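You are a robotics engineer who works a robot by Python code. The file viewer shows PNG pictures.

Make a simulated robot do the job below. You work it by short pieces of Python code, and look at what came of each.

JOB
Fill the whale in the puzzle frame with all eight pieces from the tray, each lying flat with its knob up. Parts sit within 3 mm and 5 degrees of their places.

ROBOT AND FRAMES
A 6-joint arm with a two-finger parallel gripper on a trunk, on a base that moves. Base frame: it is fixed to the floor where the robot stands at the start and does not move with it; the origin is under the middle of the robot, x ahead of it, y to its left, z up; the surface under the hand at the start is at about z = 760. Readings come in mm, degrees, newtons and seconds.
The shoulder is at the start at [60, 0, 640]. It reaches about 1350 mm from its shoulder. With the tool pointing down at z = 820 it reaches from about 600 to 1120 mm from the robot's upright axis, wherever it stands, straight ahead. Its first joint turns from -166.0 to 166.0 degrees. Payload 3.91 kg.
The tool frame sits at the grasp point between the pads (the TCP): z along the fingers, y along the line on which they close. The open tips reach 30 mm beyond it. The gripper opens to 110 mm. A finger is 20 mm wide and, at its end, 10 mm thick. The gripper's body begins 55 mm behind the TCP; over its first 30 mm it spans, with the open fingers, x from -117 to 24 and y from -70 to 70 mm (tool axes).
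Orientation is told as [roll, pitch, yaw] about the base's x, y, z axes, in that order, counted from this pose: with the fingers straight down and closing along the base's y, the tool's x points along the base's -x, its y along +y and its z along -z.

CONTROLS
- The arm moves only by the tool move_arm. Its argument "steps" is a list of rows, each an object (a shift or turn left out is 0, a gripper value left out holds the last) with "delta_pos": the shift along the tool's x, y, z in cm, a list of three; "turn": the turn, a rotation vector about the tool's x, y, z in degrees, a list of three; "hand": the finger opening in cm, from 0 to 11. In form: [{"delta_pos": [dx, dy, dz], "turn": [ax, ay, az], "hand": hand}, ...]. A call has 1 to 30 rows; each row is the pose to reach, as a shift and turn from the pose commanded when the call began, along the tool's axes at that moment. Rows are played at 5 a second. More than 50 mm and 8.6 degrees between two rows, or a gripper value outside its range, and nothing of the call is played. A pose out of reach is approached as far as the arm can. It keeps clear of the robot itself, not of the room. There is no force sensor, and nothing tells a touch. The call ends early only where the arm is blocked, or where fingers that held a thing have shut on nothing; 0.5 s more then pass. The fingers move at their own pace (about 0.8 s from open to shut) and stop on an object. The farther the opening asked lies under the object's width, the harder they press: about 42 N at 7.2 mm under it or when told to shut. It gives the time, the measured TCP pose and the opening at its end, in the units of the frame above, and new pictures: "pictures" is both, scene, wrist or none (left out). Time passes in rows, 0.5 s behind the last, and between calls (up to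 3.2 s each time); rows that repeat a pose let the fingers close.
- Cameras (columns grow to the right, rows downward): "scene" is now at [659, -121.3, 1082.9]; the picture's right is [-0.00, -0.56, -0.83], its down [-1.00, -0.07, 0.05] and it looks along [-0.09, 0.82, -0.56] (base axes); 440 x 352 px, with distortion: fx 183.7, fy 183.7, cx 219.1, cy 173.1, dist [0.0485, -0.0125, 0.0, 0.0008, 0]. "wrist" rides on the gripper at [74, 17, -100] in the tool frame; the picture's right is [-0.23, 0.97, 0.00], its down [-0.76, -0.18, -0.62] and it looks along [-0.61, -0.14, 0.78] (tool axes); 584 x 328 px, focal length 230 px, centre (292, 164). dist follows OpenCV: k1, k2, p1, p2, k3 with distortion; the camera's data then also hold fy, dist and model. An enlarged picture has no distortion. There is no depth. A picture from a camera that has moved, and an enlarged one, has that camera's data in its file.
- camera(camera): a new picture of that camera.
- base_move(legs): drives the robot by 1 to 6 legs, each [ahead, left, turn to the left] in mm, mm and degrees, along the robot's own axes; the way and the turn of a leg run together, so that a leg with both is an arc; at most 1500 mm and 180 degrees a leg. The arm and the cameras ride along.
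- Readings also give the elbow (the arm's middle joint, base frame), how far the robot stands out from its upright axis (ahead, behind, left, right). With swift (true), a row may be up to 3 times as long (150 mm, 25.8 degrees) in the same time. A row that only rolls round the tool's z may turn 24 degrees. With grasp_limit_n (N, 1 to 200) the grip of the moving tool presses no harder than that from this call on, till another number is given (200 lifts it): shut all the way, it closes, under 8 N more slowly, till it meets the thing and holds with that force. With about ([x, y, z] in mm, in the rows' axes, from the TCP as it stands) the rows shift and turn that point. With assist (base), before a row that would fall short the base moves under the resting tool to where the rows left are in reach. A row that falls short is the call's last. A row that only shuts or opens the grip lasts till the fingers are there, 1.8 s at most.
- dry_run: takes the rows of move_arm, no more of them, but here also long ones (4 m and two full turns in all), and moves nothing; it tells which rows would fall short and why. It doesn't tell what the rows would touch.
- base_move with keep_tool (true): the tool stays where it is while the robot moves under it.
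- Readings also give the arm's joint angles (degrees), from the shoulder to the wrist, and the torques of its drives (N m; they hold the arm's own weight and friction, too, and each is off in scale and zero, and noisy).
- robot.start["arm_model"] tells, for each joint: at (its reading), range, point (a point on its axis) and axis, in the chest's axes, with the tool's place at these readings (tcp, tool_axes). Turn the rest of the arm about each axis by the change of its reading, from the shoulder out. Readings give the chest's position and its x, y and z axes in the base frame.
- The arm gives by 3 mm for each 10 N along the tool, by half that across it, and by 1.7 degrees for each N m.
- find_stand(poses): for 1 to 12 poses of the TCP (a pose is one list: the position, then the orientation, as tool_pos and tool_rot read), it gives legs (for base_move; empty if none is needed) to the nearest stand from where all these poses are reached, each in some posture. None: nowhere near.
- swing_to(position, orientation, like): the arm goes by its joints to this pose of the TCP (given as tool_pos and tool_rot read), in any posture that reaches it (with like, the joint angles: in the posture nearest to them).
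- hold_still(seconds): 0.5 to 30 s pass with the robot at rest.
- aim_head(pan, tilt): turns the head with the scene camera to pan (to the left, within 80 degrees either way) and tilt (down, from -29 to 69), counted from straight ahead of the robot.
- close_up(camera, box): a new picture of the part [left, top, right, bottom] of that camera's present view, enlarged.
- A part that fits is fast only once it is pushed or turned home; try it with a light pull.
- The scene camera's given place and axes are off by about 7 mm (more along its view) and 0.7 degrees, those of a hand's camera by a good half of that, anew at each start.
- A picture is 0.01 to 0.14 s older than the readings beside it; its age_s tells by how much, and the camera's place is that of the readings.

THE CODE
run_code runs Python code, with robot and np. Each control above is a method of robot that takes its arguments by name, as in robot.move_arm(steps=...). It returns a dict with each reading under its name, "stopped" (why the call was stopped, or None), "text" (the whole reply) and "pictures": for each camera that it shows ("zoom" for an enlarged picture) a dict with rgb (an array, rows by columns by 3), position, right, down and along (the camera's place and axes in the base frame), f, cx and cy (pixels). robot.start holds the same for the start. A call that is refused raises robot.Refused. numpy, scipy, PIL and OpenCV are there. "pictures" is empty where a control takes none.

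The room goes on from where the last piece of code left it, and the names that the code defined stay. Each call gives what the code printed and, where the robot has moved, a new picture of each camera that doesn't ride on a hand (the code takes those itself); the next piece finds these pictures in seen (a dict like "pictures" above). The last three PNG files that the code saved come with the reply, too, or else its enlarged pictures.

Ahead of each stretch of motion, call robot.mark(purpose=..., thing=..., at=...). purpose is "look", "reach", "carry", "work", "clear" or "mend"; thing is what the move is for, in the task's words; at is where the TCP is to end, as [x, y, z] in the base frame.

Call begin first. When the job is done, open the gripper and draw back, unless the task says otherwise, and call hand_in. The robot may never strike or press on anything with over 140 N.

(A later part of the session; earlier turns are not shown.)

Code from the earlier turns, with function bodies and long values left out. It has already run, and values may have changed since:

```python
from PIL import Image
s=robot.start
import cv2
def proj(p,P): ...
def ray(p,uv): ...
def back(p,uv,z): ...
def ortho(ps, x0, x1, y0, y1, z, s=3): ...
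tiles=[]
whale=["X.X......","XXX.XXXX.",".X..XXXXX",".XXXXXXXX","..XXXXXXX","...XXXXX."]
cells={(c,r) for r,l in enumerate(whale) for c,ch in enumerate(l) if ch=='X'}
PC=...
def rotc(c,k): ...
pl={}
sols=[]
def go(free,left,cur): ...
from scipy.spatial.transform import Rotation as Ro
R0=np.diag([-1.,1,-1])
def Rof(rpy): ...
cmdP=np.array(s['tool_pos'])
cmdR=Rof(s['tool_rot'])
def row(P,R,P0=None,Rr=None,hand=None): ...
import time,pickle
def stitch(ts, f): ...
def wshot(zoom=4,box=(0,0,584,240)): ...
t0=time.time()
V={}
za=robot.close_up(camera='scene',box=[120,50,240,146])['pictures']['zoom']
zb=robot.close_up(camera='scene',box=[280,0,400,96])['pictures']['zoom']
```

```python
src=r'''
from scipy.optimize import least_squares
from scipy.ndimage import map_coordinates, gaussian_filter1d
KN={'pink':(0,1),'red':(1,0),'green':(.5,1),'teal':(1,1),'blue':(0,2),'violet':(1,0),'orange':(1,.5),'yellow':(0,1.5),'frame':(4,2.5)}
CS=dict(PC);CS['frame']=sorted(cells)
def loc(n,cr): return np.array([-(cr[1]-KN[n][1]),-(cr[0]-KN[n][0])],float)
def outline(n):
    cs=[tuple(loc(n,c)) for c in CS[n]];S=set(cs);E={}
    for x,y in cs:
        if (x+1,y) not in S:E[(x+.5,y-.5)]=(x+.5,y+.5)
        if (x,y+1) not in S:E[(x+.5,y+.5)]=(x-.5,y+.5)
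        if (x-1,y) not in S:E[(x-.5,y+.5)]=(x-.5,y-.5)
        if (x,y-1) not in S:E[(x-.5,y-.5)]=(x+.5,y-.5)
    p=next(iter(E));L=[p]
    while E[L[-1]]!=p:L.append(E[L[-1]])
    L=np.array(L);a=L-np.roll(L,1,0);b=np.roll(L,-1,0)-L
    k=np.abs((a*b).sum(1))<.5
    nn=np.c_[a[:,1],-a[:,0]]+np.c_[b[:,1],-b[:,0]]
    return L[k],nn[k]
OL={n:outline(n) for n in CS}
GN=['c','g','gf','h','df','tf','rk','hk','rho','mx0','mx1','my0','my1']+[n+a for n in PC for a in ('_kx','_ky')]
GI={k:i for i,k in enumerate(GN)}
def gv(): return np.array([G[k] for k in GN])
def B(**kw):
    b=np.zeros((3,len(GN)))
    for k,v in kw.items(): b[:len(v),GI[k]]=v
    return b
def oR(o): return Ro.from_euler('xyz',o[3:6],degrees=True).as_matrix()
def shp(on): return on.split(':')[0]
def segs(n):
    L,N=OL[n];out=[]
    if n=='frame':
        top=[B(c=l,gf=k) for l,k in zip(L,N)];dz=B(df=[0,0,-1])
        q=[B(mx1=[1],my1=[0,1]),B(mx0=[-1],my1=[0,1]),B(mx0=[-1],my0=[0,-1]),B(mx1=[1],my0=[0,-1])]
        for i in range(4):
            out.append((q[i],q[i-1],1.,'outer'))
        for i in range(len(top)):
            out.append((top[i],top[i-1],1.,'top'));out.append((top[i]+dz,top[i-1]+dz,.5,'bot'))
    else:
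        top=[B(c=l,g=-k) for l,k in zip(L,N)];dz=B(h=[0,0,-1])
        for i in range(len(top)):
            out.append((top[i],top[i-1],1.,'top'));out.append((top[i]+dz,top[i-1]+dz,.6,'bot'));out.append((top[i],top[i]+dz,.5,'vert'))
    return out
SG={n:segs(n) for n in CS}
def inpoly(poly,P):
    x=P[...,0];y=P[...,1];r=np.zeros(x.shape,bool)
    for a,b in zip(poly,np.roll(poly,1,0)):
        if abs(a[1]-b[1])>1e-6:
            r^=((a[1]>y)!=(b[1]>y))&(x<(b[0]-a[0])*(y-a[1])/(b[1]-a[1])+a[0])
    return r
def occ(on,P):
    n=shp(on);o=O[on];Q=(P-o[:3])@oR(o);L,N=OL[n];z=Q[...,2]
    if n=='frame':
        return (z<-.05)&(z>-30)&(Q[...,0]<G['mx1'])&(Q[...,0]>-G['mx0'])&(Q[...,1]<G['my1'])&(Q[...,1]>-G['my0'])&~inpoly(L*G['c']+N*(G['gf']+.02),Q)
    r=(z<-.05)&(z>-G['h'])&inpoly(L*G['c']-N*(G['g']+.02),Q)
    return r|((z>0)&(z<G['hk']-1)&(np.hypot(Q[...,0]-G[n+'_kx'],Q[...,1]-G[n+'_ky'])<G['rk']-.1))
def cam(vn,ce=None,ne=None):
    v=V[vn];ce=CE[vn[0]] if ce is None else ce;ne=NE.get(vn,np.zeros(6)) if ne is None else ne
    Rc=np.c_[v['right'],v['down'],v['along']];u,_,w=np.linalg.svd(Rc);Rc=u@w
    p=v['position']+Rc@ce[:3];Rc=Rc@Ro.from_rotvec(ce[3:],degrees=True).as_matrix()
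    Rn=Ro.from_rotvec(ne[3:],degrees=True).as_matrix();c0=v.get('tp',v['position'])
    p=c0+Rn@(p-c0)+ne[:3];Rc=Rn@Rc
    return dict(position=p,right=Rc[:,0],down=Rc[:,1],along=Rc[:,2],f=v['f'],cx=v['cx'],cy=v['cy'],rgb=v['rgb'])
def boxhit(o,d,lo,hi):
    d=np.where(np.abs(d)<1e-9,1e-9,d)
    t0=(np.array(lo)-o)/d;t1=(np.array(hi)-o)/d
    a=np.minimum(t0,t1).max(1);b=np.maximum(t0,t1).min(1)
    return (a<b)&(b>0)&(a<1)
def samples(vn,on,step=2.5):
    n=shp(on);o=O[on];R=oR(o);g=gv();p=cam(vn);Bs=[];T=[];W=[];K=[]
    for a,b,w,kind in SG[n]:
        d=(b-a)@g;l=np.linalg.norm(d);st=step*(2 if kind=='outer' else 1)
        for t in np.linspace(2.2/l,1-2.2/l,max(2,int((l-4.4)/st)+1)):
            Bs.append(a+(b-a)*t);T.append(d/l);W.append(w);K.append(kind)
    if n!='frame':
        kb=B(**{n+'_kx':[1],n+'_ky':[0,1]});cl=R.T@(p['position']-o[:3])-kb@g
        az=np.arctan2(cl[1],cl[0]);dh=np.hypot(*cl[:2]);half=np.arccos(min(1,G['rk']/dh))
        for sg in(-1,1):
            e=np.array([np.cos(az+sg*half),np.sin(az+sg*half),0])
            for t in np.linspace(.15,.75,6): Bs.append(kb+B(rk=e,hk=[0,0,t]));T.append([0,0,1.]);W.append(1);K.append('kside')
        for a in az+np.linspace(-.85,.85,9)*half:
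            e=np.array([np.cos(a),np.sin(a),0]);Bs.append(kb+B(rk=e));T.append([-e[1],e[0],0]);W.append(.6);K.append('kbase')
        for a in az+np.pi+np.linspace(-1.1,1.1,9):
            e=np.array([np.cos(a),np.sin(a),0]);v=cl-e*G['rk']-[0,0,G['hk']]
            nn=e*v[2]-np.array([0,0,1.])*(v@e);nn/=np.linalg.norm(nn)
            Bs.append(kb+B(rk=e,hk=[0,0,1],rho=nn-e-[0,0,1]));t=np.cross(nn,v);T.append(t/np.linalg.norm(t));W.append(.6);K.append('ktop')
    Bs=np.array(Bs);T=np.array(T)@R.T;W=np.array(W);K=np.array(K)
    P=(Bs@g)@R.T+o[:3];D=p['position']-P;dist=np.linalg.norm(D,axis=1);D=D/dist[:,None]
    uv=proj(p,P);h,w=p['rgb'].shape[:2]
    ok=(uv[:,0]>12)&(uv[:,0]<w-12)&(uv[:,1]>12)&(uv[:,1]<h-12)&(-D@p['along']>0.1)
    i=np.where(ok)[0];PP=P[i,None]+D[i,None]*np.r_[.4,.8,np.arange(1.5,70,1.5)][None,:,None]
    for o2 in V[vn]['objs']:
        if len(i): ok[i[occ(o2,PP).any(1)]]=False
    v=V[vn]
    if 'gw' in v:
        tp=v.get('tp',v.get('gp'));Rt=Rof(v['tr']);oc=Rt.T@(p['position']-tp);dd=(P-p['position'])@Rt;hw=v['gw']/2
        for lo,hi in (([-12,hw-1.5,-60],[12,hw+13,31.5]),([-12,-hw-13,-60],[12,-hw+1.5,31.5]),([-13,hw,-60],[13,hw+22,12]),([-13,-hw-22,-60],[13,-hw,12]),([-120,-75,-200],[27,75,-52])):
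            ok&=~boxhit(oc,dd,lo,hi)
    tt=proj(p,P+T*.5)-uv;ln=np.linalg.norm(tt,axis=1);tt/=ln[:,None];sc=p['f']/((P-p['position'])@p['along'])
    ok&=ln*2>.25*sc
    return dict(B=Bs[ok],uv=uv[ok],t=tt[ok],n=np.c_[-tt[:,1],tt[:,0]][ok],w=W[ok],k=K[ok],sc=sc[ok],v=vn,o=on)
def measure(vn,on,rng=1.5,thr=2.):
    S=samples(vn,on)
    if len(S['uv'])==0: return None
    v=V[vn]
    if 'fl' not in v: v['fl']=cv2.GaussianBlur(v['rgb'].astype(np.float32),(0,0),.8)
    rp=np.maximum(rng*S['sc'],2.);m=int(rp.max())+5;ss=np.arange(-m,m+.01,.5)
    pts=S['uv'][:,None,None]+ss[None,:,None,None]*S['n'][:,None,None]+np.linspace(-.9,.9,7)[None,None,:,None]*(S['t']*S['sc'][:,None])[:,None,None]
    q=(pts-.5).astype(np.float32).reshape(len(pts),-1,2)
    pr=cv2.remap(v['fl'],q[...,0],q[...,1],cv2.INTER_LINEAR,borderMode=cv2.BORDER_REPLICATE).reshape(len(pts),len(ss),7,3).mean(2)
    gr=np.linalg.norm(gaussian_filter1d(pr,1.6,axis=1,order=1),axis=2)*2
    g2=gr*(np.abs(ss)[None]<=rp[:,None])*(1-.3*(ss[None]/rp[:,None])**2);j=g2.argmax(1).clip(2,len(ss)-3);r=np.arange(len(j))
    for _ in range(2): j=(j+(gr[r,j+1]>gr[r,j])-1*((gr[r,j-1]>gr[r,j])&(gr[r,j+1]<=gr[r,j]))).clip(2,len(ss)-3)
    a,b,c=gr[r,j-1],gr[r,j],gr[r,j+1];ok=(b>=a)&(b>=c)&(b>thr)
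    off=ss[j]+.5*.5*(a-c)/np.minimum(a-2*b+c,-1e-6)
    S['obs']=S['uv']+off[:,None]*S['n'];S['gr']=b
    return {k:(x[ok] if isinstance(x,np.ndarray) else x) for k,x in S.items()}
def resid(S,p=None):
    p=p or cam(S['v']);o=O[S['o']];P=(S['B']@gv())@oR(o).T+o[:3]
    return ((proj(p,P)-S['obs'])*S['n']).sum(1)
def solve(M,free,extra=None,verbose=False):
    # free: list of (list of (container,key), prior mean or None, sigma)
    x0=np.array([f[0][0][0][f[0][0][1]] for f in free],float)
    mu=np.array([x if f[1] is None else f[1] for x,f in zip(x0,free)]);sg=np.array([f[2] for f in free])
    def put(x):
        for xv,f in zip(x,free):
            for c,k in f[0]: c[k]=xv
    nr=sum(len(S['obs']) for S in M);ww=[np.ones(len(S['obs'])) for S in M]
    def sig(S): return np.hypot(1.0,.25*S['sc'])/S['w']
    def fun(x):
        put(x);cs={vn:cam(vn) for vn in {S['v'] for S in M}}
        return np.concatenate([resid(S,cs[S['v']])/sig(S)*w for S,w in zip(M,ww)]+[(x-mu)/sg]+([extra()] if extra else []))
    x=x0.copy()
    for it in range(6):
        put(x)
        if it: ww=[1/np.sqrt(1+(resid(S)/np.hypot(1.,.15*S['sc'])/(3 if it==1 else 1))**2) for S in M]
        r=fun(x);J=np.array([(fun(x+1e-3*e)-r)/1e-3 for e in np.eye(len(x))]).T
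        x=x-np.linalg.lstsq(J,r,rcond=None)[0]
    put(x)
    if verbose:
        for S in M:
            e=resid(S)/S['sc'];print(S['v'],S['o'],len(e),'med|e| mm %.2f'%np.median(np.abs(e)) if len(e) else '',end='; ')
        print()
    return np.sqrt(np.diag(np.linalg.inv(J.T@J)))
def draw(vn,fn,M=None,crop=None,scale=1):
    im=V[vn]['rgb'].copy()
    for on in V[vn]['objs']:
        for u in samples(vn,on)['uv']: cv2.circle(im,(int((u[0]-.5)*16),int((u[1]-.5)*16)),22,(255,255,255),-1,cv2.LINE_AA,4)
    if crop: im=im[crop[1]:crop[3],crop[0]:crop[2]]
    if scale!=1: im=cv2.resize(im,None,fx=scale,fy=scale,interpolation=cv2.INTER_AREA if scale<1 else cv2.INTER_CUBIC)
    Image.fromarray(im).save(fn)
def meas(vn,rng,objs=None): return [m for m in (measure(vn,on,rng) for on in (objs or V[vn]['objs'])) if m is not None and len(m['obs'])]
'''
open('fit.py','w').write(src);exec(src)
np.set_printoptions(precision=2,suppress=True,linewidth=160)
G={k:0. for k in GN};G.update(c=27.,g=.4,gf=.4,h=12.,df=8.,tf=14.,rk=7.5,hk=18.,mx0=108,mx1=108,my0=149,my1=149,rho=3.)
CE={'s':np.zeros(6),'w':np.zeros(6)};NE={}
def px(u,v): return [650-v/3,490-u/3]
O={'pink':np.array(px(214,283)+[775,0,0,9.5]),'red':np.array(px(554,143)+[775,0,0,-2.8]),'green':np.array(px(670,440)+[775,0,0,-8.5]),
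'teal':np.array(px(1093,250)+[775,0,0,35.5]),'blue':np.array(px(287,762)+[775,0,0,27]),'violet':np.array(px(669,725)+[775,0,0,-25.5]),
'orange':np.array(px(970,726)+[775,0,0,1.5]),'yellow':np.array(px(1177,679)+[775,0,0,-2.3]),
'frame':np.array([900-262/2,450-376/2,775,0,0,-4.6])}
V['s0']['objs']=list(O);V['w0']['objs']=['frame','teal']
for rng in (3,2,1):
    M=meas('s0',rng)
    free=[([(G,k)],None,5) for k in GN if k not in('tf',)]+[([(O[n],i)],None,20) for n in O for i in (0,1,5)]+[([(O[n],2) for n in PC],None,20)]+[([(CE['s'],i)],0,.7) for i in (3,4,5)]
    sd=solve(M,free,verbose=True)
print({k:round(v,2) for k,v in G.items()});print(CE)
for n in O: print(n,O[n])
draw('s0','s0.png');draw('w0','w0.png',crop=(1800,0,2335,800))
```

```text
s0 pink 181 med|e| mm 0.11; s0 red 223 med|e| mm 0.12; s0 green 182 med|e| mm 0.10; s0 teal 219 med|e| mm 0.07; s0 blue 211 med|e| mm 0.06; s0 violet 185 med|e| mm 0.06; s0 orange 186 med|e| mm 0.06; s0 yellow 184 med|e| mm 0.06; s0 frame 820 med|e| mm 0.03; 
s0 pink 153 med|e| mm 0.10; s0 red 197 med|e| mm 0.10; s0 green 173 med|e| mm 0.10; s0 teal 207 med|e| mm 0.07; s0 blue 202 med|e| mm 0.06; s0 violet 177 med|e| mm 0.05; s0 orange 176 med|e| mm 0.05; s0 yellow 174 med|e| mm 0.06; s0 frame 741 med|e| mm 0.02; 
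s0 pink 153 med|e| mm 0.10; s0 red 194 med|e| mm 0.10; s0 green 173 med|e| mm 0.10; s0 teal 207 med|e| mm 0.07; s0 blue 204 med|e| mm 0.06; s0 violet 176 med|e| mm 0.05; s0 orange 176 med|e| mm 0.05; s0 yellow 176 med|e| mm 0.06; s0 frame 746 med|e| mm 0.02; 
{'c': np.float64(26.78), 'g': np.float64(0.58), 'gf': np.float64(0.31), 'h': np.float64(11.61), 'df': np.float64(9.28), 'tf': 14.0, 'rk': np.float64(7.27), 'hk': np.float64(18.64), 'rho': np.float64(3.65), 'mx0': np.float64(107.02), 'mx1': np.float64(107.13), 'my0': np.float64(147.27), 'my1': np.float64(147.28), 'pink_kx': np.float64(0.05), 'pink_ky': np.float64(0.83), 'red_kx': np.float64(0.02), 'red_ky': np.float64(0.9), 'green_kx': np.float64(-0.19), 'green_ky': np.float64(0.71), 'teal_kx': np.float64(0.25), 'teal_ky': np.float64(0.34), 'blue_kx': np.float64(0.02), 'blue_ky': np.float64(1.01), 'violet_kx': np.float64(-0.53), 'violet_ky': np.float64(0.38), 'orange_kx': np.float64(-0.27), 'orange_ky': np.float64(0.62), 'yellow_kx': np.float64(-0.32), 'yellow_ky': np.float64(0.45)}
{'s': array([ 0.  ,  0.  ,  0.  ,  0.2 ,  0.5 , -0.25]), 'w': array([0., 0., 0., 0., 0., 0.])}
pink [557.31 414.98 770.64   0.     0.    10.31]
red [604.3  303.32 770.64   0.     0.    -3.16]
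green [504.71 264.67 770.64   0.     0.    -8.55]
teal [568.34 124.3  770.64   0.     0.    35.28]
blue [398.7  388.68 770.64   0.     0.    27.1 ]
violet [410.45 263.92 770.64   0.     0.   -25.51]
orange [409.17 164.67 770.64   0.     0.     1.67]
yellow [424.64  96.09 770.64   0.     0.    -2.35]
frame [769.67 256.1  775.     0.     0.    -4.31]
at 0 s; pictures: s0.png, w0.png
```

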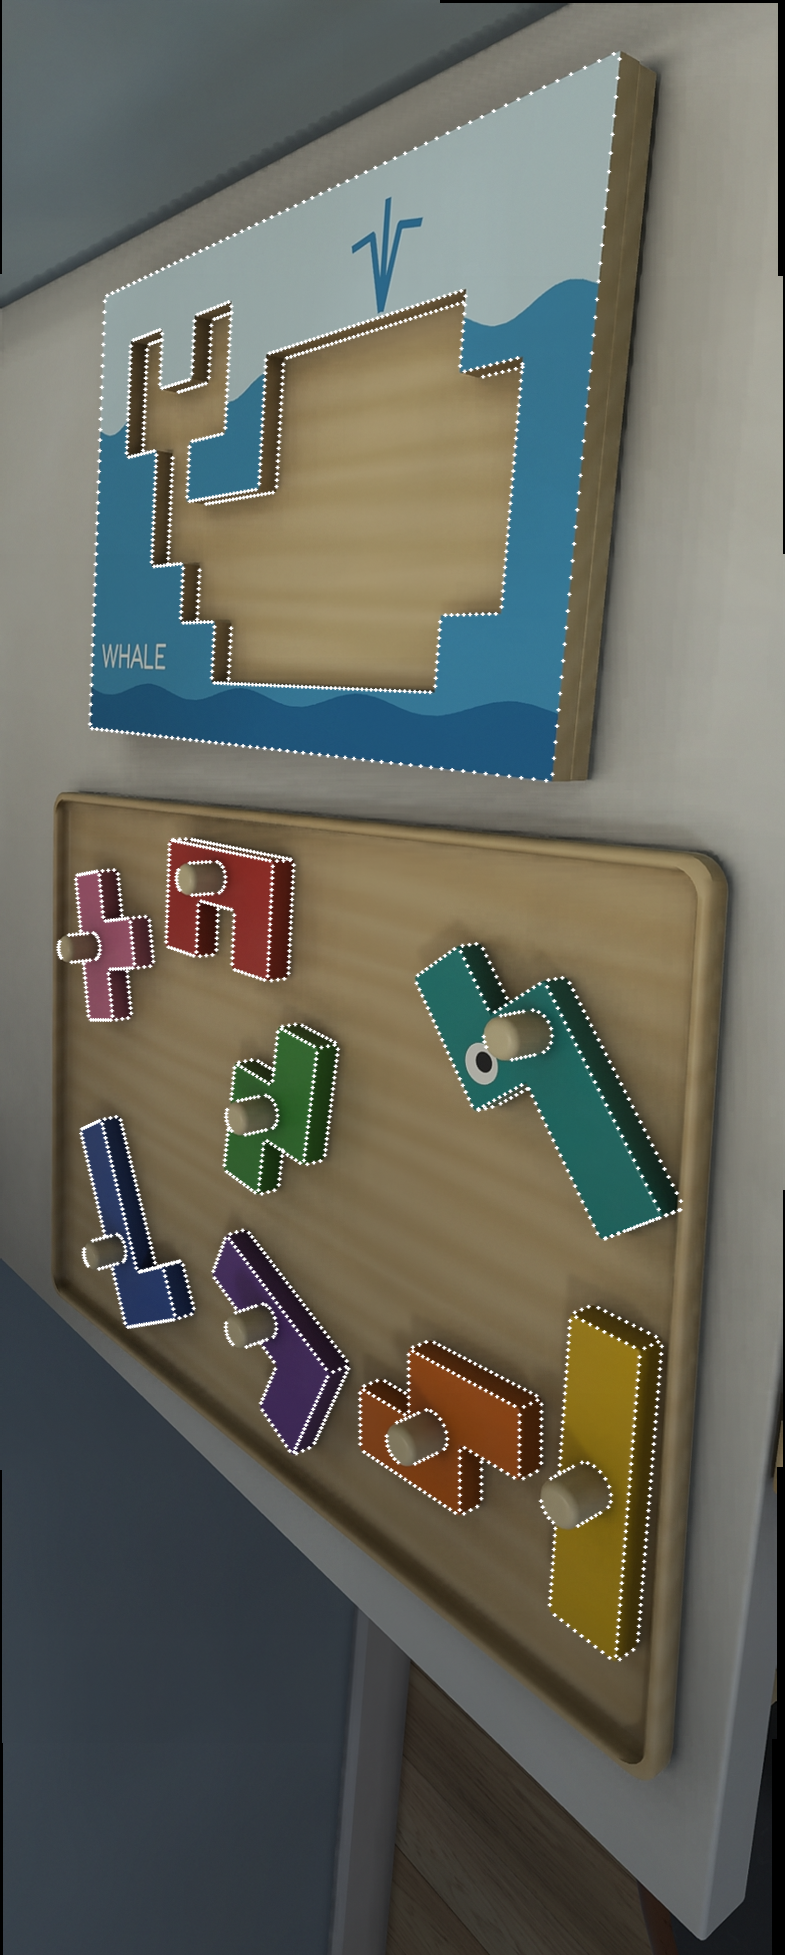

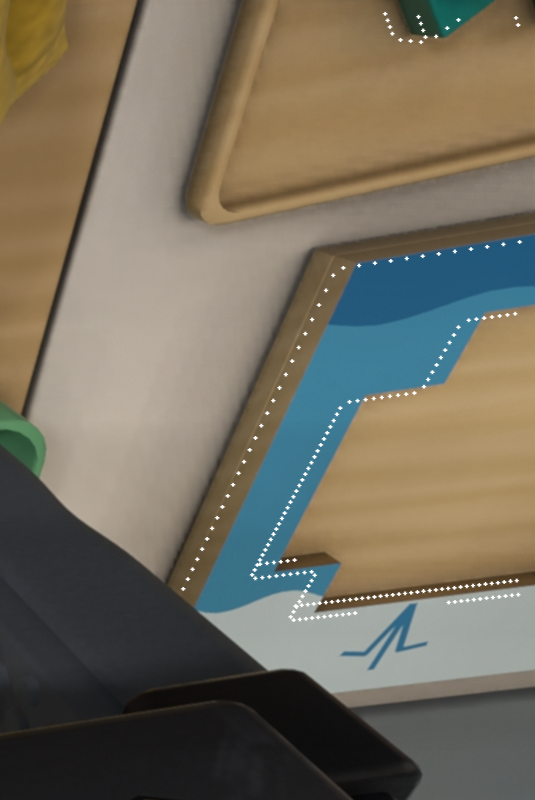

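```python
v=V['w0'];Rt=Rof(v['tr'])
print('cam in tool',Rt.T@(v['position']-v['tp']),Rt.T@v['right'],Rt.T@v['down'],Rt.T@v['along'])
for y in (55.1,-55.1):
    for x in (10,-10):
        print(x,y,proj(cam('w0'),v['tp']+Rt@[x,y,30]))
im=v['rgb']
a=cv2.resize(im[330:530,1520:1720],None,fx=4,fy=4,interpolation=cv2.INTER_CUBIC);b=cv2.resize(im[490:690,740:940],None,fx=4,fy=4,interpolation=cv2.INTER_CUBIC)
Image.fromarray(np.clip(np.hstack([b,a])*1.8,0,255).astype(np.uint8)).save('f.png')
for k in GN:
    if '_k' in k: G[k]=0.
CE['w'][:]=[-6,0,0,0,0,0]
for rng in (6,3,1):
    M=meas('w0',rng,['frame'])
    solve(M,[([(CE['w'],i)],0,3 if i<3 else .4) for i in range(6)],verbose=True)
print(CE)
GF=['c','g','gf','h','df','rk','hk','rho','mx0','mx1','my0','my1']
for rng in (1,1):
    M=meas('w0',rng)+meas('s0',rng)
    free=[([(G,k)],None,5) for k in GF]+[([(O[n],i)],None,20) for n in O for i in (0,1,5)]+[([(O[n],2) for n in PC],None,20),([(O['frame'],2)],None,20)]+[([(CE['s'],i)],0,[4,4,7,.5,.5,.5][i]) for i in range(6)]+[([(CE['w'],i)],0,[2.4,2.4,4,.3,.3,.3][i]) for i in range(6)]
    sd=solve(M,free,verbose=True)
print({k:round(float(G[k]),2) for k in GF});print(CE,sd[-14:])
for n in O: print(n,O[n])
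```

```text
cam in tool [ 74.37  17.4  -99.07] [-0.23  0.97 -0.  ] [-0.76 -0.18 -0.62] [-0.61 -0.14  0.78]
10 55.1 [1518.93  394.35]
-10 55.1 [1518.32  511.56]
10 -55.1 [824.11 541.26]
-10 -55.1 [875.57 636.23]
w0 frame 178 med|e| mm 0.07; 
w0 frame 181 med|e| mm 0.07; 
w0 frame 181 med|e| mm 0.07; 
{'s': array([ 0.  ,  0.  ,  0.  ,  0.2 ,  0.5 , -0.25]), 'w': array([-4.97, -1.98, -6.09, -0.03, -0.85,  0.72])}
w0 frame 181 med|e| mm 0.05; w0 teal 13 med|e| mm 0.17; s0 pink 153 med|e| mm 0.10; s0 red 194 med|e| mm 0.12; s0 green 173 med|e| mm 0.10; s0 teal 207 med|e| mm 0.08; s0 blue 202 med|e| mm 0.07; s0 violet 176 med|e| mm 0.06; s0 orange 176 med|e| mm 0.06; s0 yellow 177 med|e| mm 0.07; s0 frame 746 med|e| mm 0.02; 
w0 frame 180 med|e| mm 0.05; w0 teal 13 med|e| mm 0.16; s0 pink 153 med|e| mm 0.10; s0 red 192 med|e| mm 0.12; s0 green 171 med|e| mm 0.09; s0 teal 206 med|e| mm 0.08; s0 blue 203 med|e| mm 0.07; s0 violet 175 med|e| mm 0.06; s0 orange 173 med|e| mm 0.06; s0 yellow 177 med|e| mm 0.07; s0 frame 741 med|e| mm 0.02; 
{'c': 26.41, 'g': 0.58, 'gf': 0.29, 'h': 11.45, 'df': 9.1, 'rk': 7.1, 'hk': 18.83, 'rho': 3.45, 'mx0': 105.54, 'mx1': 105.66, 'my0': 145.27, 'my1': 145.3}
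{'s': array([-0.19, -2.29,  5.18, -0.49,  0.53, -0.75]), 'w': array([-0.54, -0.32, -1.73, -0.02, -0.42,  0.07])} [4.25 4.2  2.54 2.65 2.59 0.22 0.04 0.15 2.2  2.1  2.89 0.12 0.19 0.21]
pink [552.81 410.77 772.12   0.     0.    11.14]
red [600.81 301.33 772.12   0.     0.    -2.29]
green [503.18 261.7  772.12   0.     0.    -7.68]
teal [567.96 124.19 772.12   0.     0.    36.14]
blue [396.77 382.45 772.12   0.     0.    27.96]
violet [410.21 259.56 772.12   0.     0.   -24.63]
orange [410.43 161.7  772.12   0.     0.     2.51]
yellow [426.69  94.25 772.12   0.     0.    -1.5 ]
frame [764.53 257.08 776.5    0.     0.    -3.46]
at 0 s; pictures: f.png
```

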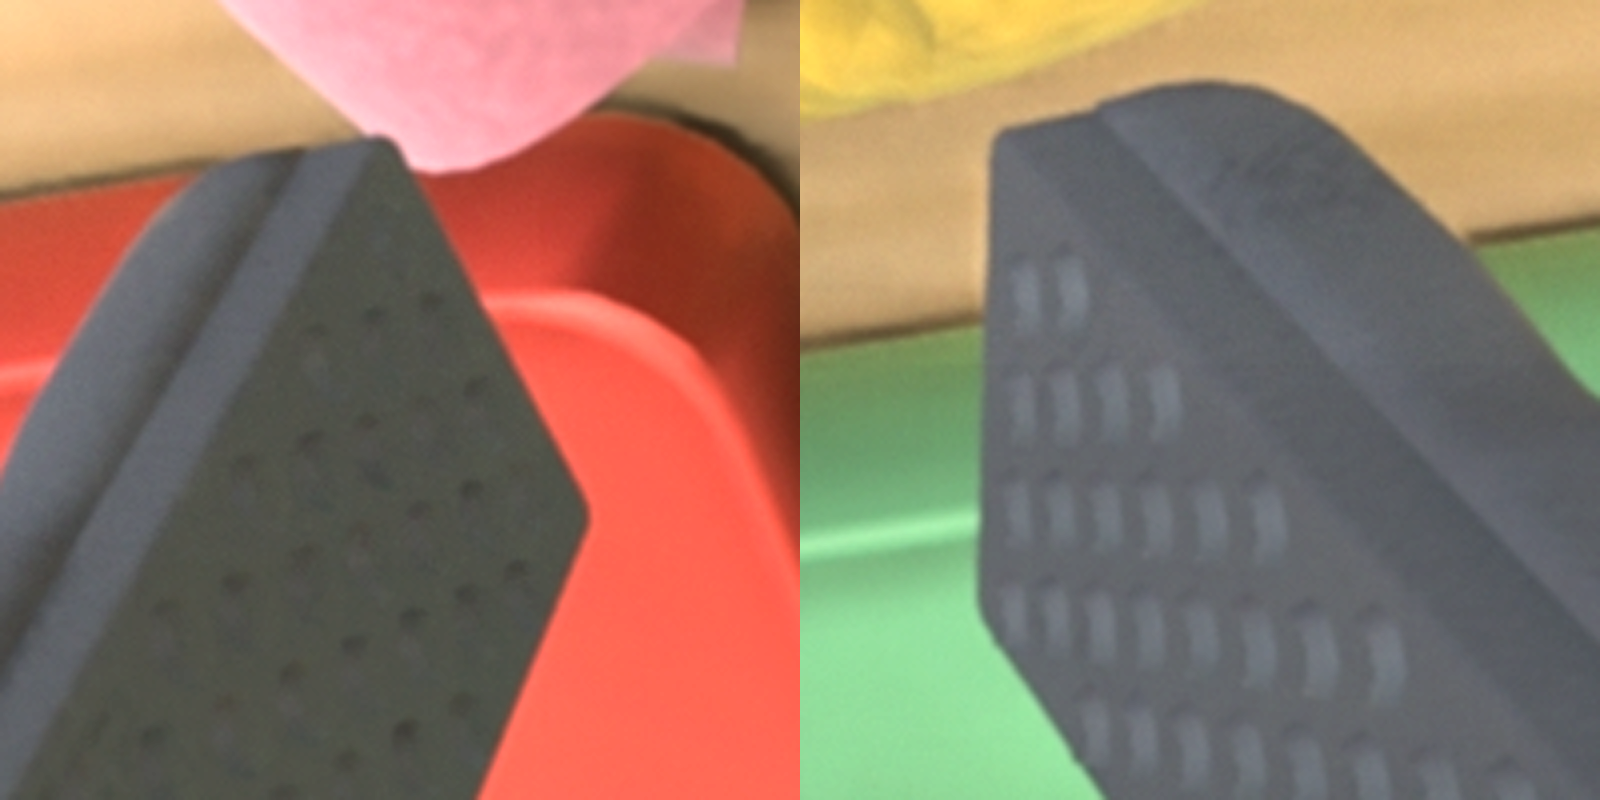

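```python
src2=r'''
def ss(t):
    t=np.clip(t,0,1);return .5-.5*np.cos(np.pi*t)
def trap(t,a=.25):
    t=np.clip(t,0,1);v=1/(1-a)
    return np.where(t<a,v*t*t/(2*a),np.where(t>1-a,1-v*(1-t)**2/(2*a),v*(t-a/2)))
def play(L,**kw):
    global cmdP,cmdR,cmdA,last,cmdH
    rows=[row(P,Rof(A),hand=h) for P,A,h in L]
    last=robot.move_arm(steps=rows,**kw)
    cmdP=np.array(L[-1][0],float);cmdA=np.array(L[-1][1],float);cmdR=Rof(cmdA)
    LOG.append((cmdP.copy(),cmdA.copy(),{k:v for k,v in last.items() if k!='pictures'}))
    print('rows',len(rows),'t',last['time'],'cmd',cmdP,cmdA,'got',last['tool_pos'],last['tool_rot'],'grip',last['grip_width'],'stopped',last['stopped'],'tq',last['joint torques'],'out',last['stands out'])
    if last['stopped']: print(last['text'])
    return last
def line(P,A,n,hand=None):
    P=np.array(P,float);A=np.array(A,float)
    return [(cmdP+(P-cmdP)*ss(i/n),cmdA+(A-cmdA)*ss(i/n),hand) for i in range(1,n+1)]
def arc(P,A,zc,hand=None,nup=4,lead=2.6,ndn=4,lag=2.5):
    P=np.array(P,float);A=np.array(A,float)
    if abs(zc-cmdP[2])<1: nup=1;lead=0
    nx=max(np.linalg.norm((P-cmdP)[:2])/44,np.linalg.norm(A-cmdA)/8.4)
    a=min(.3,2.5/(nx+2.5));nx=nx/(1-a)
    n=int(np.ceil(lead+nx+lag));nx=n-lead-lag;L=[]
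    for i in range(1,n+1):
        u=float(trap((i-lead)/nx,a));Q=cmdP+(P-cmdP)*u
        Q[2]=cmdP[2]+(zc-cmdP[2])*ss(i/nup)+(P[2]-zc)*ss((i-(n-ndn))/ndn)
        L.append((Q,cmdA+(A-cmdA)*u,hand))
    return L
def wview(vn,objs,**kw):
    V[vn]=wshot(**kw);V[vn].update(tp=np.array(last['tool_pos']),tr=np.array(last['tool_rot']),gw=last['grip_width'],objs=list(objs),cp=cmdP.copy(),ca=cmdA.copy())
    v=V[vn];print(vn,'cam in tool(read)',Rof(v['tr']).T@(v['position']-v['tp']),'in cmd',cmdR.T@(v['position']-cmdP))
'''
exec(src2);LOG=[]
cmdP=np.array(s['tool_pos']);cmdA=np.zeros(3);cmdR=Rof(cmdA)
P=np.array([566,120,915.]);A=np.array([0,0,-30.])
n=11
L=[(cmdP+(P-cmdP)*float(trap(i/n)),cmdA+(A-cmdA)*float(trap(i/n)),max(3.6,11-7.4*i/8)) for i in range(1,n+1)]
print(robot.dry_run(steps=[row(p,Rof(a),hand=h) for p,a,h in L])['text'])
robot.mark(purpose='reach',thing='teal puzzle piece',at=[568,124,805])
play(L)
wview('w1',list(O))
draw('w1','w1.png',scale=.75)
```

```text
every row is in reach
rows 11 t 3.4 cmd [566. 120. 915.] [  0.   0. -30.] got [564.5, 121.5, 915.5] [-0.4, -0.2, -30.1] grip 35.7 stopped None tq [-0.6, -18.02, 0.23, -20.61, -0.02, -0.13, -0.22] out [714.0, 305.0, 305.0, 305.0]
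w1 cam in tool(read) [ 73.32  17.52 -99.58] in cmd [ 75.68  18.89 -99.7 ]
at 3 s; pictures: scene, w1.png
```

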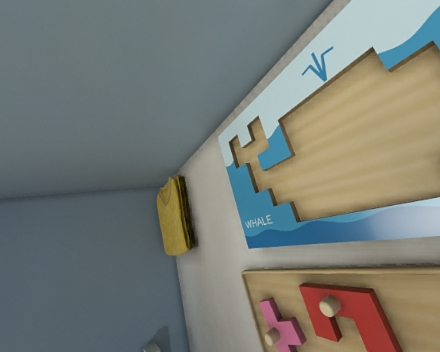

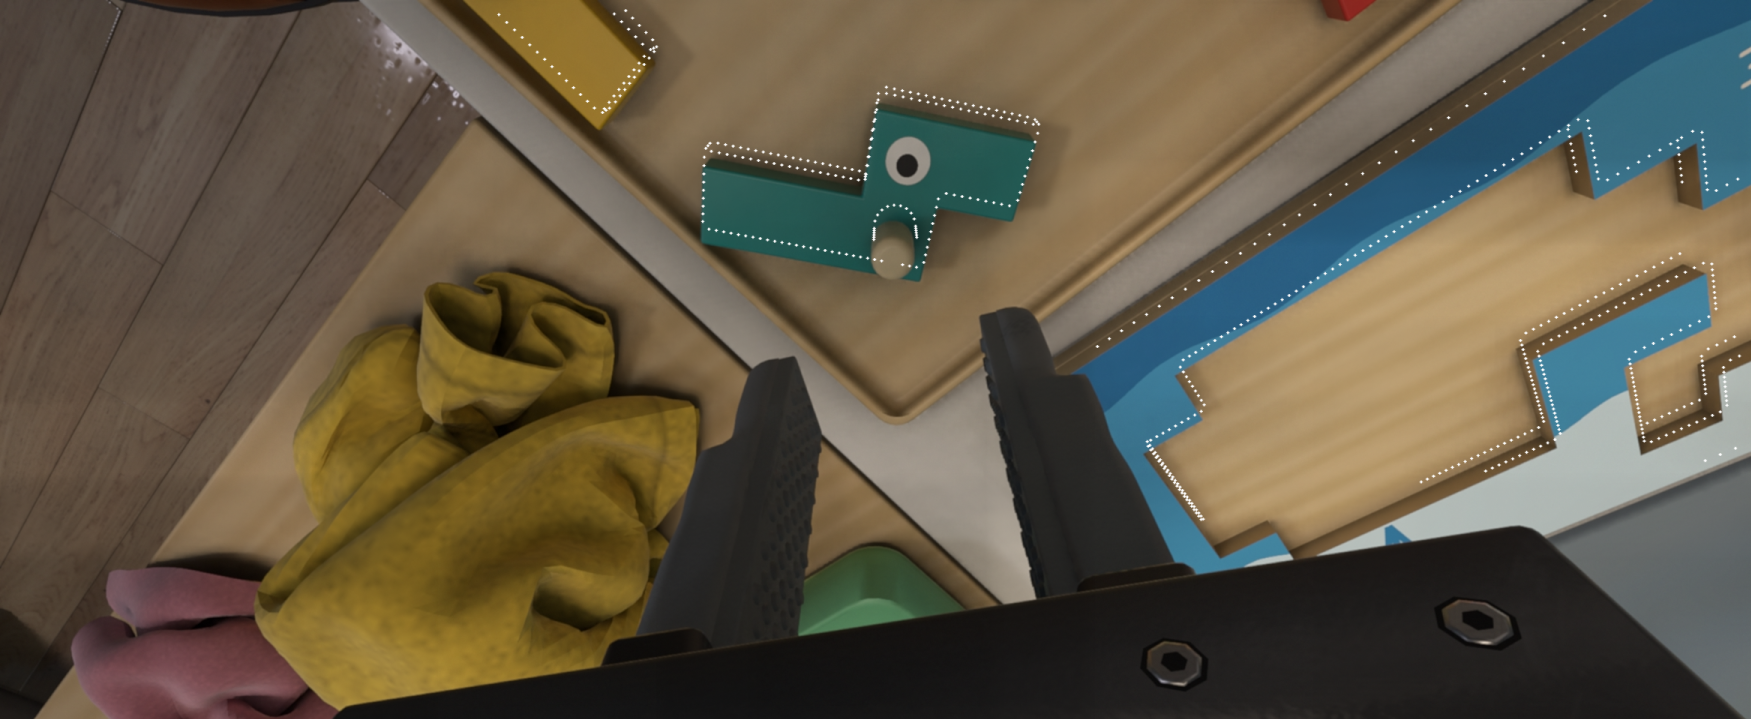

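```python
def sview(vn,objs,zoom=3,box=(0,0,440,352)):
    tw=440/zoom;th=352/zoom
    nx=int(np.ceil((box[2]-box[0]-6)/(tw-6)));ny=int(np.ceil((box[3]-box[1]-6)/(th-6)))
    ts=[robot.close_up(camera='scene',box=[float(l),float(t),float(l+tw),float(t+th)])['pictures']['zoom'] for t in np.linspace(box[1],box[3]-th,ny) for l in np.linspace(box[0],box[2]-tw,nx)]
    V[vn]=stitch(ts,183.7*zoom);V[vn]['objs']=list(objs);V[vn]['tp']=np.array(last['tool_pos'])
sview('s1',['frame','red','pink'],zoom=4,box=(200,0,440,352))
V['s0']['tp']=V['w0']['tp']
def Rc_(v): return np.c_[v['right'],v['down'],v['along']]
for i in '01':
    a=V['w'+i];b=V['s'+i];print(Rc_(a).T@(b['position']-a['position']),Ro.from_matrix(Rc_(a).T@Rc_(b)).as_rotvec(degrees=True), Rof(a['tr']).T@(b['position']-a['tp']), Ro.from_matrix(Rof(a['tr']).T@Rc_(a)).as_rotvec(degrees=True))
def lock(vn,rngs=(6,4,2,1),objs=None,verbose=False):
    NE.setdefault(vn,np.zeros(6))
    for rng in rngs:
        M=meas(vn,rng,objs);solve(M,[([(NE[vn],i)],0,5 if i<3 else 1) for i in range(6)],verbose=verbose and rng==rngs[-1])
    return meas(vn,.8,objs)
MM={}
for vn in ('s0','w0','s1','w1'):
    MM[vn]=lock(vn,(6,4,2,1) if vn[1]=='1' else (1,),verbose=True);print(vn,NE[vn])
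draw('w1','w1.png',scale=.75);draw('s1','s1.png',scale=.75)
im=V['w1']['rgb']
a=cv2.resize(im[440:640,960:1160],None,fx=4,fy=4,interpolation=cv2.INTER_CUBIC);b=cv2.resize(im[380:580,1260:1460],None,fx=4,fy=4,interpolation=cv2.INTER_CUBIC)
Image.fromarray(np.clip(np.hstack([a,b])*1.8,0,255).astype(np.uint8)).save('f.png')
```

```text
[103.98 105.6  115.69] [ -83.39   66.07 -139.82] [-99.87  83.6  -74.57] [-27.46 -34.57  98.71]
[103.54 105.8  116.12] [ -83.42   66.02 -139.91] [-101.19   83.19  -74.53] [-27.4  -34.35  98.8 ]
s0 pink 155 med|e| mm 0.10; s0 red 192 med|e| mm 0.11; s0 green 170 med|e| mm 0.09; s0 teal 206 med|e| mm 0.07; s0 blue 201 med|e| mm 0.06; s0 violet 175 med|e| mm 0.06; s0 orange 173 med|e| mm 0.06; s0 yellow 177 med|e| mm 0.07; s0 frame 741 med|e| mm 0.02; 
s0 [ 0.  0.  0. -0.  0.  0.]
w0 frame 180 med|e| mm 0.05; w0 teal 13 med|e| mm 0.12; 
w0 [-0.4   0.55  0.36 -0.09 -0.04 -0.05]
s1 frame 684 med|e| mm 0.02; s1 red 172 med|e| mm 0.11; s1 pink 141 med|e| mm 0.14; 
s1 [-3.39  3.54 -1.73  0.05 -0.02  0.01]
w1 red 7 med|e| mm 0.43; w1 teal 189 med|e| mm 0.10; w1 yellow 50 med|e| mm 0.08; w1 frame 500 med|e| mm 0.06; 
w1 [-2.87  4.3  -2.   -0.24 -0.1  -0.08]
at 3 s; pictures: w1.png, s1.png, f.png
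```

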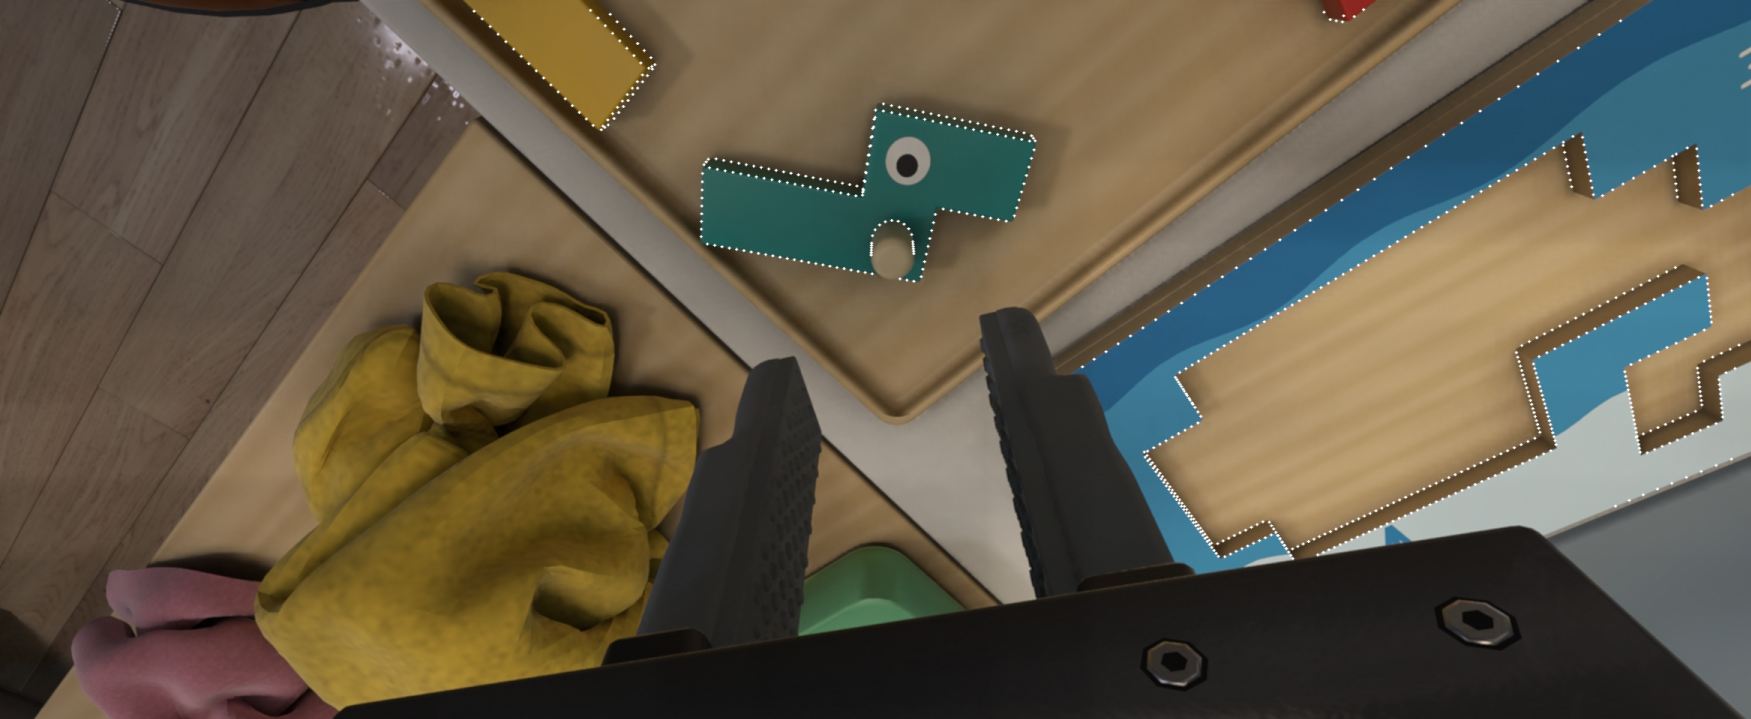

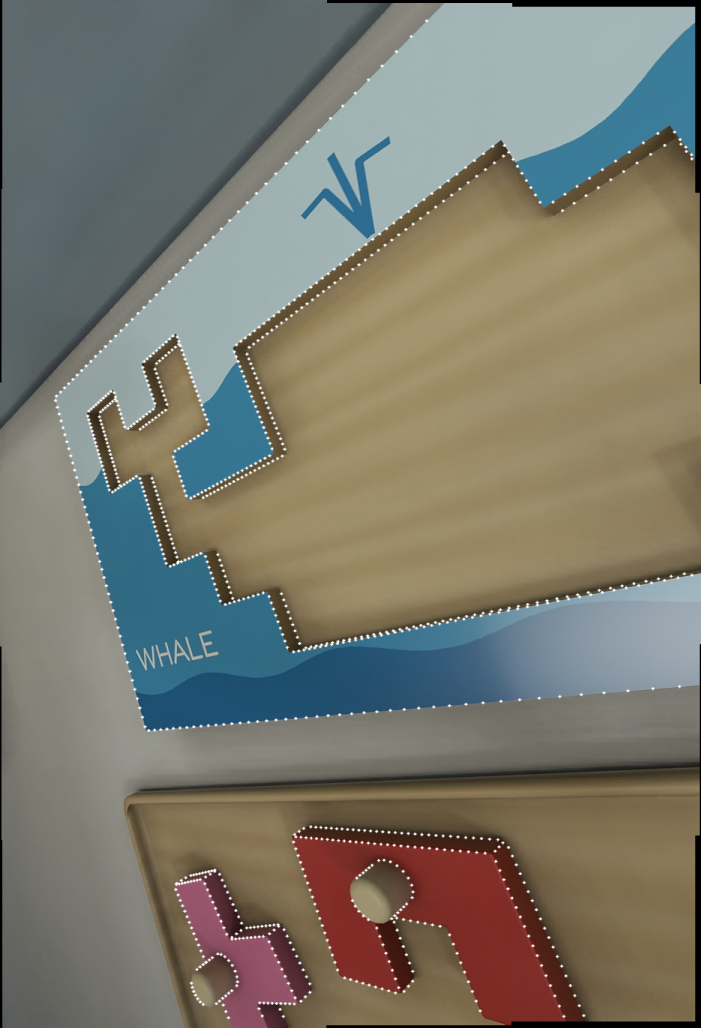

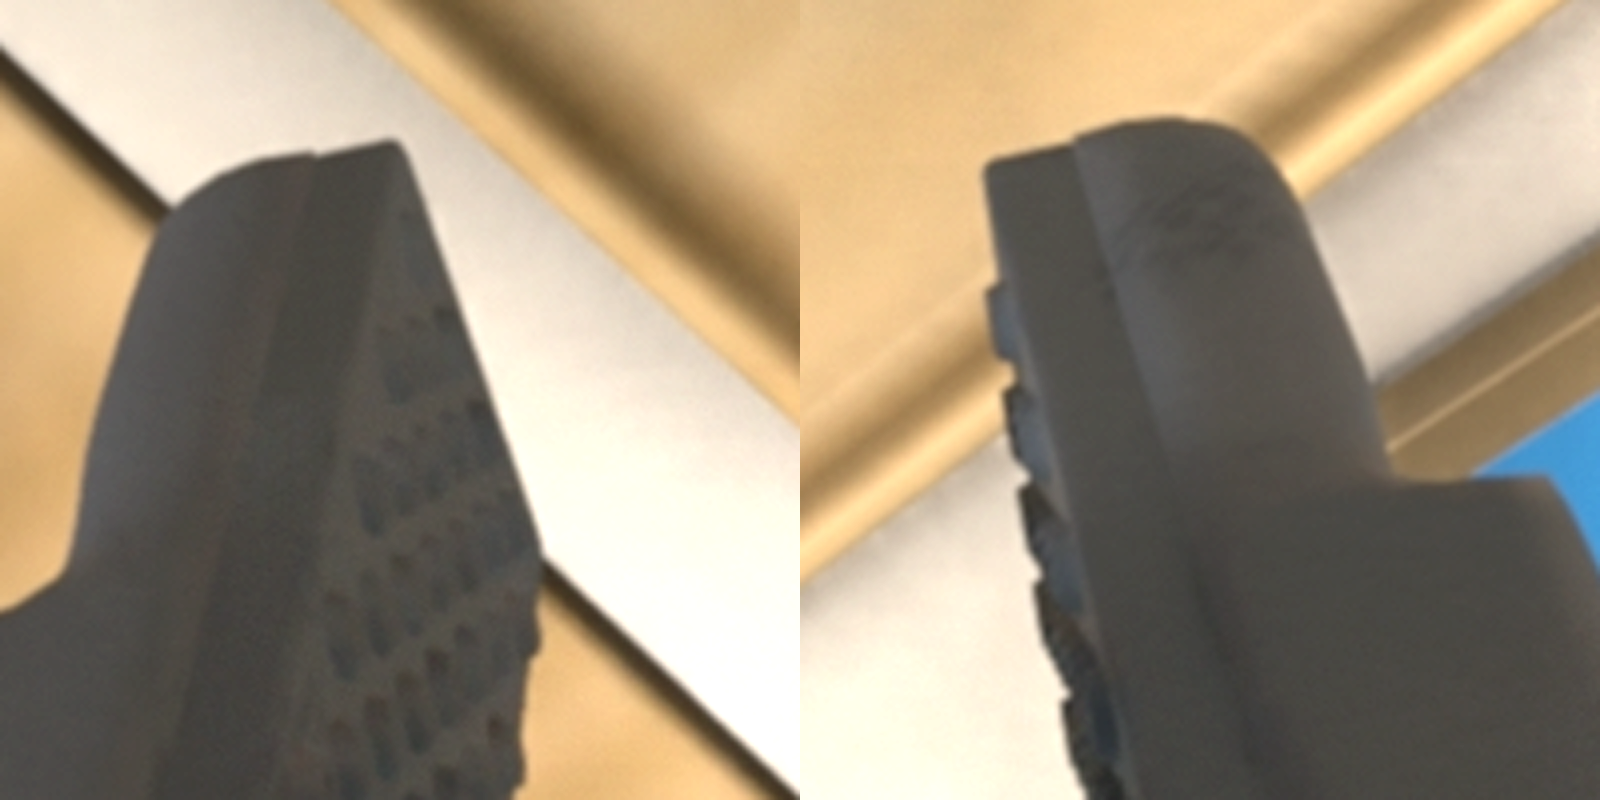

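```python
FT=[('w0',1,-1,(838,523.3)),('w0',-1,-1,(887.7,619.5)),('w0',1,1,(1568.2,362.8)),('w0',-1,1,(1564.8,483)),
    ('w1',1,-1,(1060.5,474.5)),('w1',-1,-1,(1095.3,578)),('w1',1,1,(1305.5,420.8))]
FP={'d':.7,'xw':10.,'z':29.8}
def nominal():
    ws=[v for k,v in V.items() if k[0]=='w']
    t=np.mean([Rof(v['tr']).T@(v['position']-v['tp']) for v in ws]+[[74,17.2,-99.8]],0)
    R=Ro.from_matrix([Rof(v['tr']).T@Rc_(v) for v in ws]).mean().as_matrix()
    return t,R
HT,HR=nominal();print(HT,HR.T.round(4).tolist())
def handeye():
    return HT+HR@CE['w'][:3],HR@Ro.from_rotvec(CE['w'][3:],degrees=True).as_matrix()
def fres():
    t,R=handeye();o=[]
    for vn,sx,sy,uv in FT:
        v=V[vn];q=R.T@(np.array([sx*FP['xw'],sy*(v['gw']/2+FP['d']),FP['z']])-t)
        o+=list((np.array([v['f']*q[0]/q[2]+v['cx'],v['f']*q[1]/q[2]+v['cy']])-uv)/1.5)
    return np.array(o)
def bundle(vs,verbose=False):
    M=sum((MM[vn] for vn in vs),[])
    M=[m for m in M if ':' not in m['o']]
    free=[([(G,k)],None,5) for k in GF]+[([(O[n],i)],None,20) for n in list(PC)+['frame'] for i in (0,1,5)]
    free+=[([(NE[vn],i)],0,.45 if i<3 else .1) for vn in vs for i in range(6)]+[([(FP,'d')],.7,.5),([(FP,'xw')],10,.4),([(FP,'z')],29.8,.4)]
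    free+=[([(O[n],2) for n in PC],None,20),([(O['frame'],2)],None,20)]+[([(CE['s'],i)],0,[4,4,7,.5,.5,.5][i]) for i in range(6)]+[([(CE['w'],i)],0,[2.4,2.4,4,.3,.3,.3][i]) for i in range(6)]
    sd=solve(M,free,extra=fres,verbose=verbose)
    print({k:round(float(G[k]),2) for k in GF});print(CE,sd[-14:],FP,fres());print({k:NE[k] for k in vs})
    for n in O: print(n,O[n])
bundle(['s0','w0','s1','w1'],True)
print('wall',back(cam('s0'),[[0,307],[570,3]],O['frame'][2]-15))
```

```text
[ 73.9   17.37 -99.48] [[-0.2269, 0.9739, -0.0009], [-0.7619, -0.1781, -0.6227], [-0.6066, -0.1406, 0.7825]]
s0 pink 155 med|e| mm 0.12; s0 red 192 med|e| mm 0.11; s0 green 170 med|e| mm 0.10; s0 teal 204 med|e| mm 0.09; s0 blue 201 med|e| mm 0.06; s0 violet 175 med|e| mm 0.05; s0 orange 173 med|e| mm 0.05; s0 yellow 177 med|e| mm 0.11; s0 frame 741 med|e| mm 0.03; w0 frame 181 med|e| mm 0.05; w0 teal 13 med|e| mm 0.17; s1 frame 684 med|e| mm 0.02; s1 red 166 med|e| mm 0.07; s1 pink 141 med|e| mm 0.10; w1 red 7 med|e| mm 0.16; w1 teal 189 med|e| mm 0.11; w1 yellow 54 med|e| mm 0.07; w1 frame 500 med|e| mm 0.04; 
{'c': 26.02, 'g': 0.6, 'gf': 0.29, 'h': 11.35, 'df': 8.9, 'rk': 6.99, 'hk': 18.63, 'rho': 3.59, 'mx0': 104.02, 'mx1': 104.08, 'my0': 143.09, 'my1': 143.2}
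{'s': array([ 4.41, -4.43,  0.86, -0.45,  0.5 , -0.7 ]), 'w': array([-3.2 ,  2.31,  3.78, -0.17, -0.52,  0.14])} [0.81 0.81 0.79 0.59 0.63 0.1  0.07 0.09 0.25 0.34 0.7  0.08 0.08 0.07] {'d': np.float64(1.105443929126789), 'xw': np.float64(9.749481310282608), 'z': np.float64(29.772671845051594)} [-0.51  0.08  0.43 -0.2  -0.08  0.19 -0.3   0.4  -0.25  0.02  0.39 -0.29  0.2  -0.11]
{'s0': array([ 0.2 , -0.01,  0.06, -0.02, -0.01,  0.01]), 'w0': array([-0.22,  0.05,  0.14,  0.04,  0.05, -0.01]), 's1': array([-0.13,  0.06, -0.11, -0.  ,  0.  ,  0.02]), 'w1': array([ 0.13, -0.05, -0.09, -0.09, -0.02, -0.  ])}
pink [557.52 397.02 775.39   0.     0.    11.11]
red [604.77 289.35 775.39   0.     0.    -2.21]
green [508.53 250.26 775.39   0.     0.    -7.74]
teal [572.26 114.7  775.39   0.     0.    36.11]
blue [403.81 369.34 775.39   0.     0.    27.91]
violet [416.96 248.24 775.39   0.     0.   -24.69]
orange [417.08 151.85 775.39   0.     0.     2.46]
yellow [432.99  85.39 775.39   0.     0.    -1.55]
frame [765.97 245.48 779.6    0.     0.    -3.52]
wall [[919.63 529.   764.6 ]
 [893.55 126.32 764.6 ]]
at 3 s; pictures: none, as the robot has not moved
```

```python
o=O['teal']
play(line([o[0]+1,o[1]-1,832],[0,0,-70],8,hand=3.0))
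wview('w2',list(O))
MM['w2']=lock('w2',(3,2,1),verbose=True);print(NE['w2'])
HT,HR=nominal();print(HT)
bundle(['s0','w0','s1','w1','w2'])
draw('w2','w2.png',scale=.75)
def toolpose(vn):
    p=cam(vn);t,R=handeye();Rt=Rc_(p)@R.T
    return p['position']-Rt@t,Ro.from_matrix(Rt@R0.T).as_euler('xyz',degrees=True)
for vn in('w0','w1','w2'):print(vn,toolpose(vn))
```

```text
rows 8 t 5.5 cmd [573.26 113.7  832.  ] [  0.   0. -70.] got [570.9, 115.3, 833.2] [-0.3, 0.2, -70.2] grip 30.0 stopped None tq [-0.51, -20.31, 0.27, -18.8, -0.2, -0.2, -0.16] out [699.0, 305.0, 305.0, 305.0]
w2 cam in tool(read) [ 73.16  19.53 -98.65] in cmd [  75.06   18.63 -100.  ]
w2 teal 10 med|e| mm 0.80; w2 orange 93 med|e| mm 0.07; w2 yellow 174 med|e| mm 0.07; w2 frame 114 med|e| mm 0.03; 
[-2.17 -0.99  0.02 -0.06  0.23 -0.06]
[ 73.71  17.91 -99.28]
{'c': 26.04, 'g': 0.6, 'gf': 0.29, 'h': 11.36, 'df': 8.91, 'rk': 7.0, 'hk': 18.67, 'rho': 3.67, 'mx0': 104.09, 'mx1': 104.16, 'my0': 143.16, 'my1': 143.29}
{'s': array([ 4.92, -5.15,  1.  , -0.42,  0.5 , -0.68]), 'w': array([-3.56,  2.23,  4.4 , -0.18, -0.62,  0.14])} [0.71 0.71 0.75 0.53 0.58 0.1  0.07 0.08 0.21 0.32 0.66 0.07 0.07 0.07] {'d': np.float64(0.8763006471000777), 'xw': np.float64(9.689172089517761), 'z': np.float64(29.76065439063848)} [-0.98 -0.   -0.01 -0.33  0.32  0.08  0.09  0.31  0.08 -0.19  0.7  -0.51 -0.51 -0.04]
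{'s0': array([ 0.11, -0.3 ,  0.12, -0.02, -0.01,  0.01]), 'w0': array([-0.11,  0.29,  0.27,  0.1 ,  0.04,  0.01]), 's1': array([ 0.1 ,  0.26, -0.18,  0.  , -0.  ,  0.02]), 'w1': array([ 0.88,  0.48, -0.14, -0.03, -0.07,  0.02]), 'w2': array([-0.98, -0.72, -0.08, -0.04,  0.15, -0.04])}
pink [558.34 397.02 774.61   0.     0.    11.07]
red [605.56 289.25 774.61   0.     0.    -2.25]
green [509.22 250.2  774.61   0.     0.    -7.77]
teal [572.92 114.5  774.61   0.     0.    36.07]
blue [404.49 369.42 774.61   0.     0.    27.87]
violet [417.57 248.24 774.61   0.     0.   -24.72]
orange [417.62 151.79 774.61   0.     0.     2.45]
yellow [433.5   85.25 774.61   0.     0.    -1.57]
frame [766.86 245.24 778.85   0.     0.    -3.55]
w0 (array([ 558.33, -205.31, 1008.67]), array([ 0.02,  0.07, -0.03]))
w1 (array([565.36, 121.54, 915.53]), array([ -0.34,  -0.18, -30.15]))
w2 (array([571.82, 114.58, 832.52]), array([ -0.43,   0.18, -70.13]))
at 6 s; pictures: scene, w2.png
```

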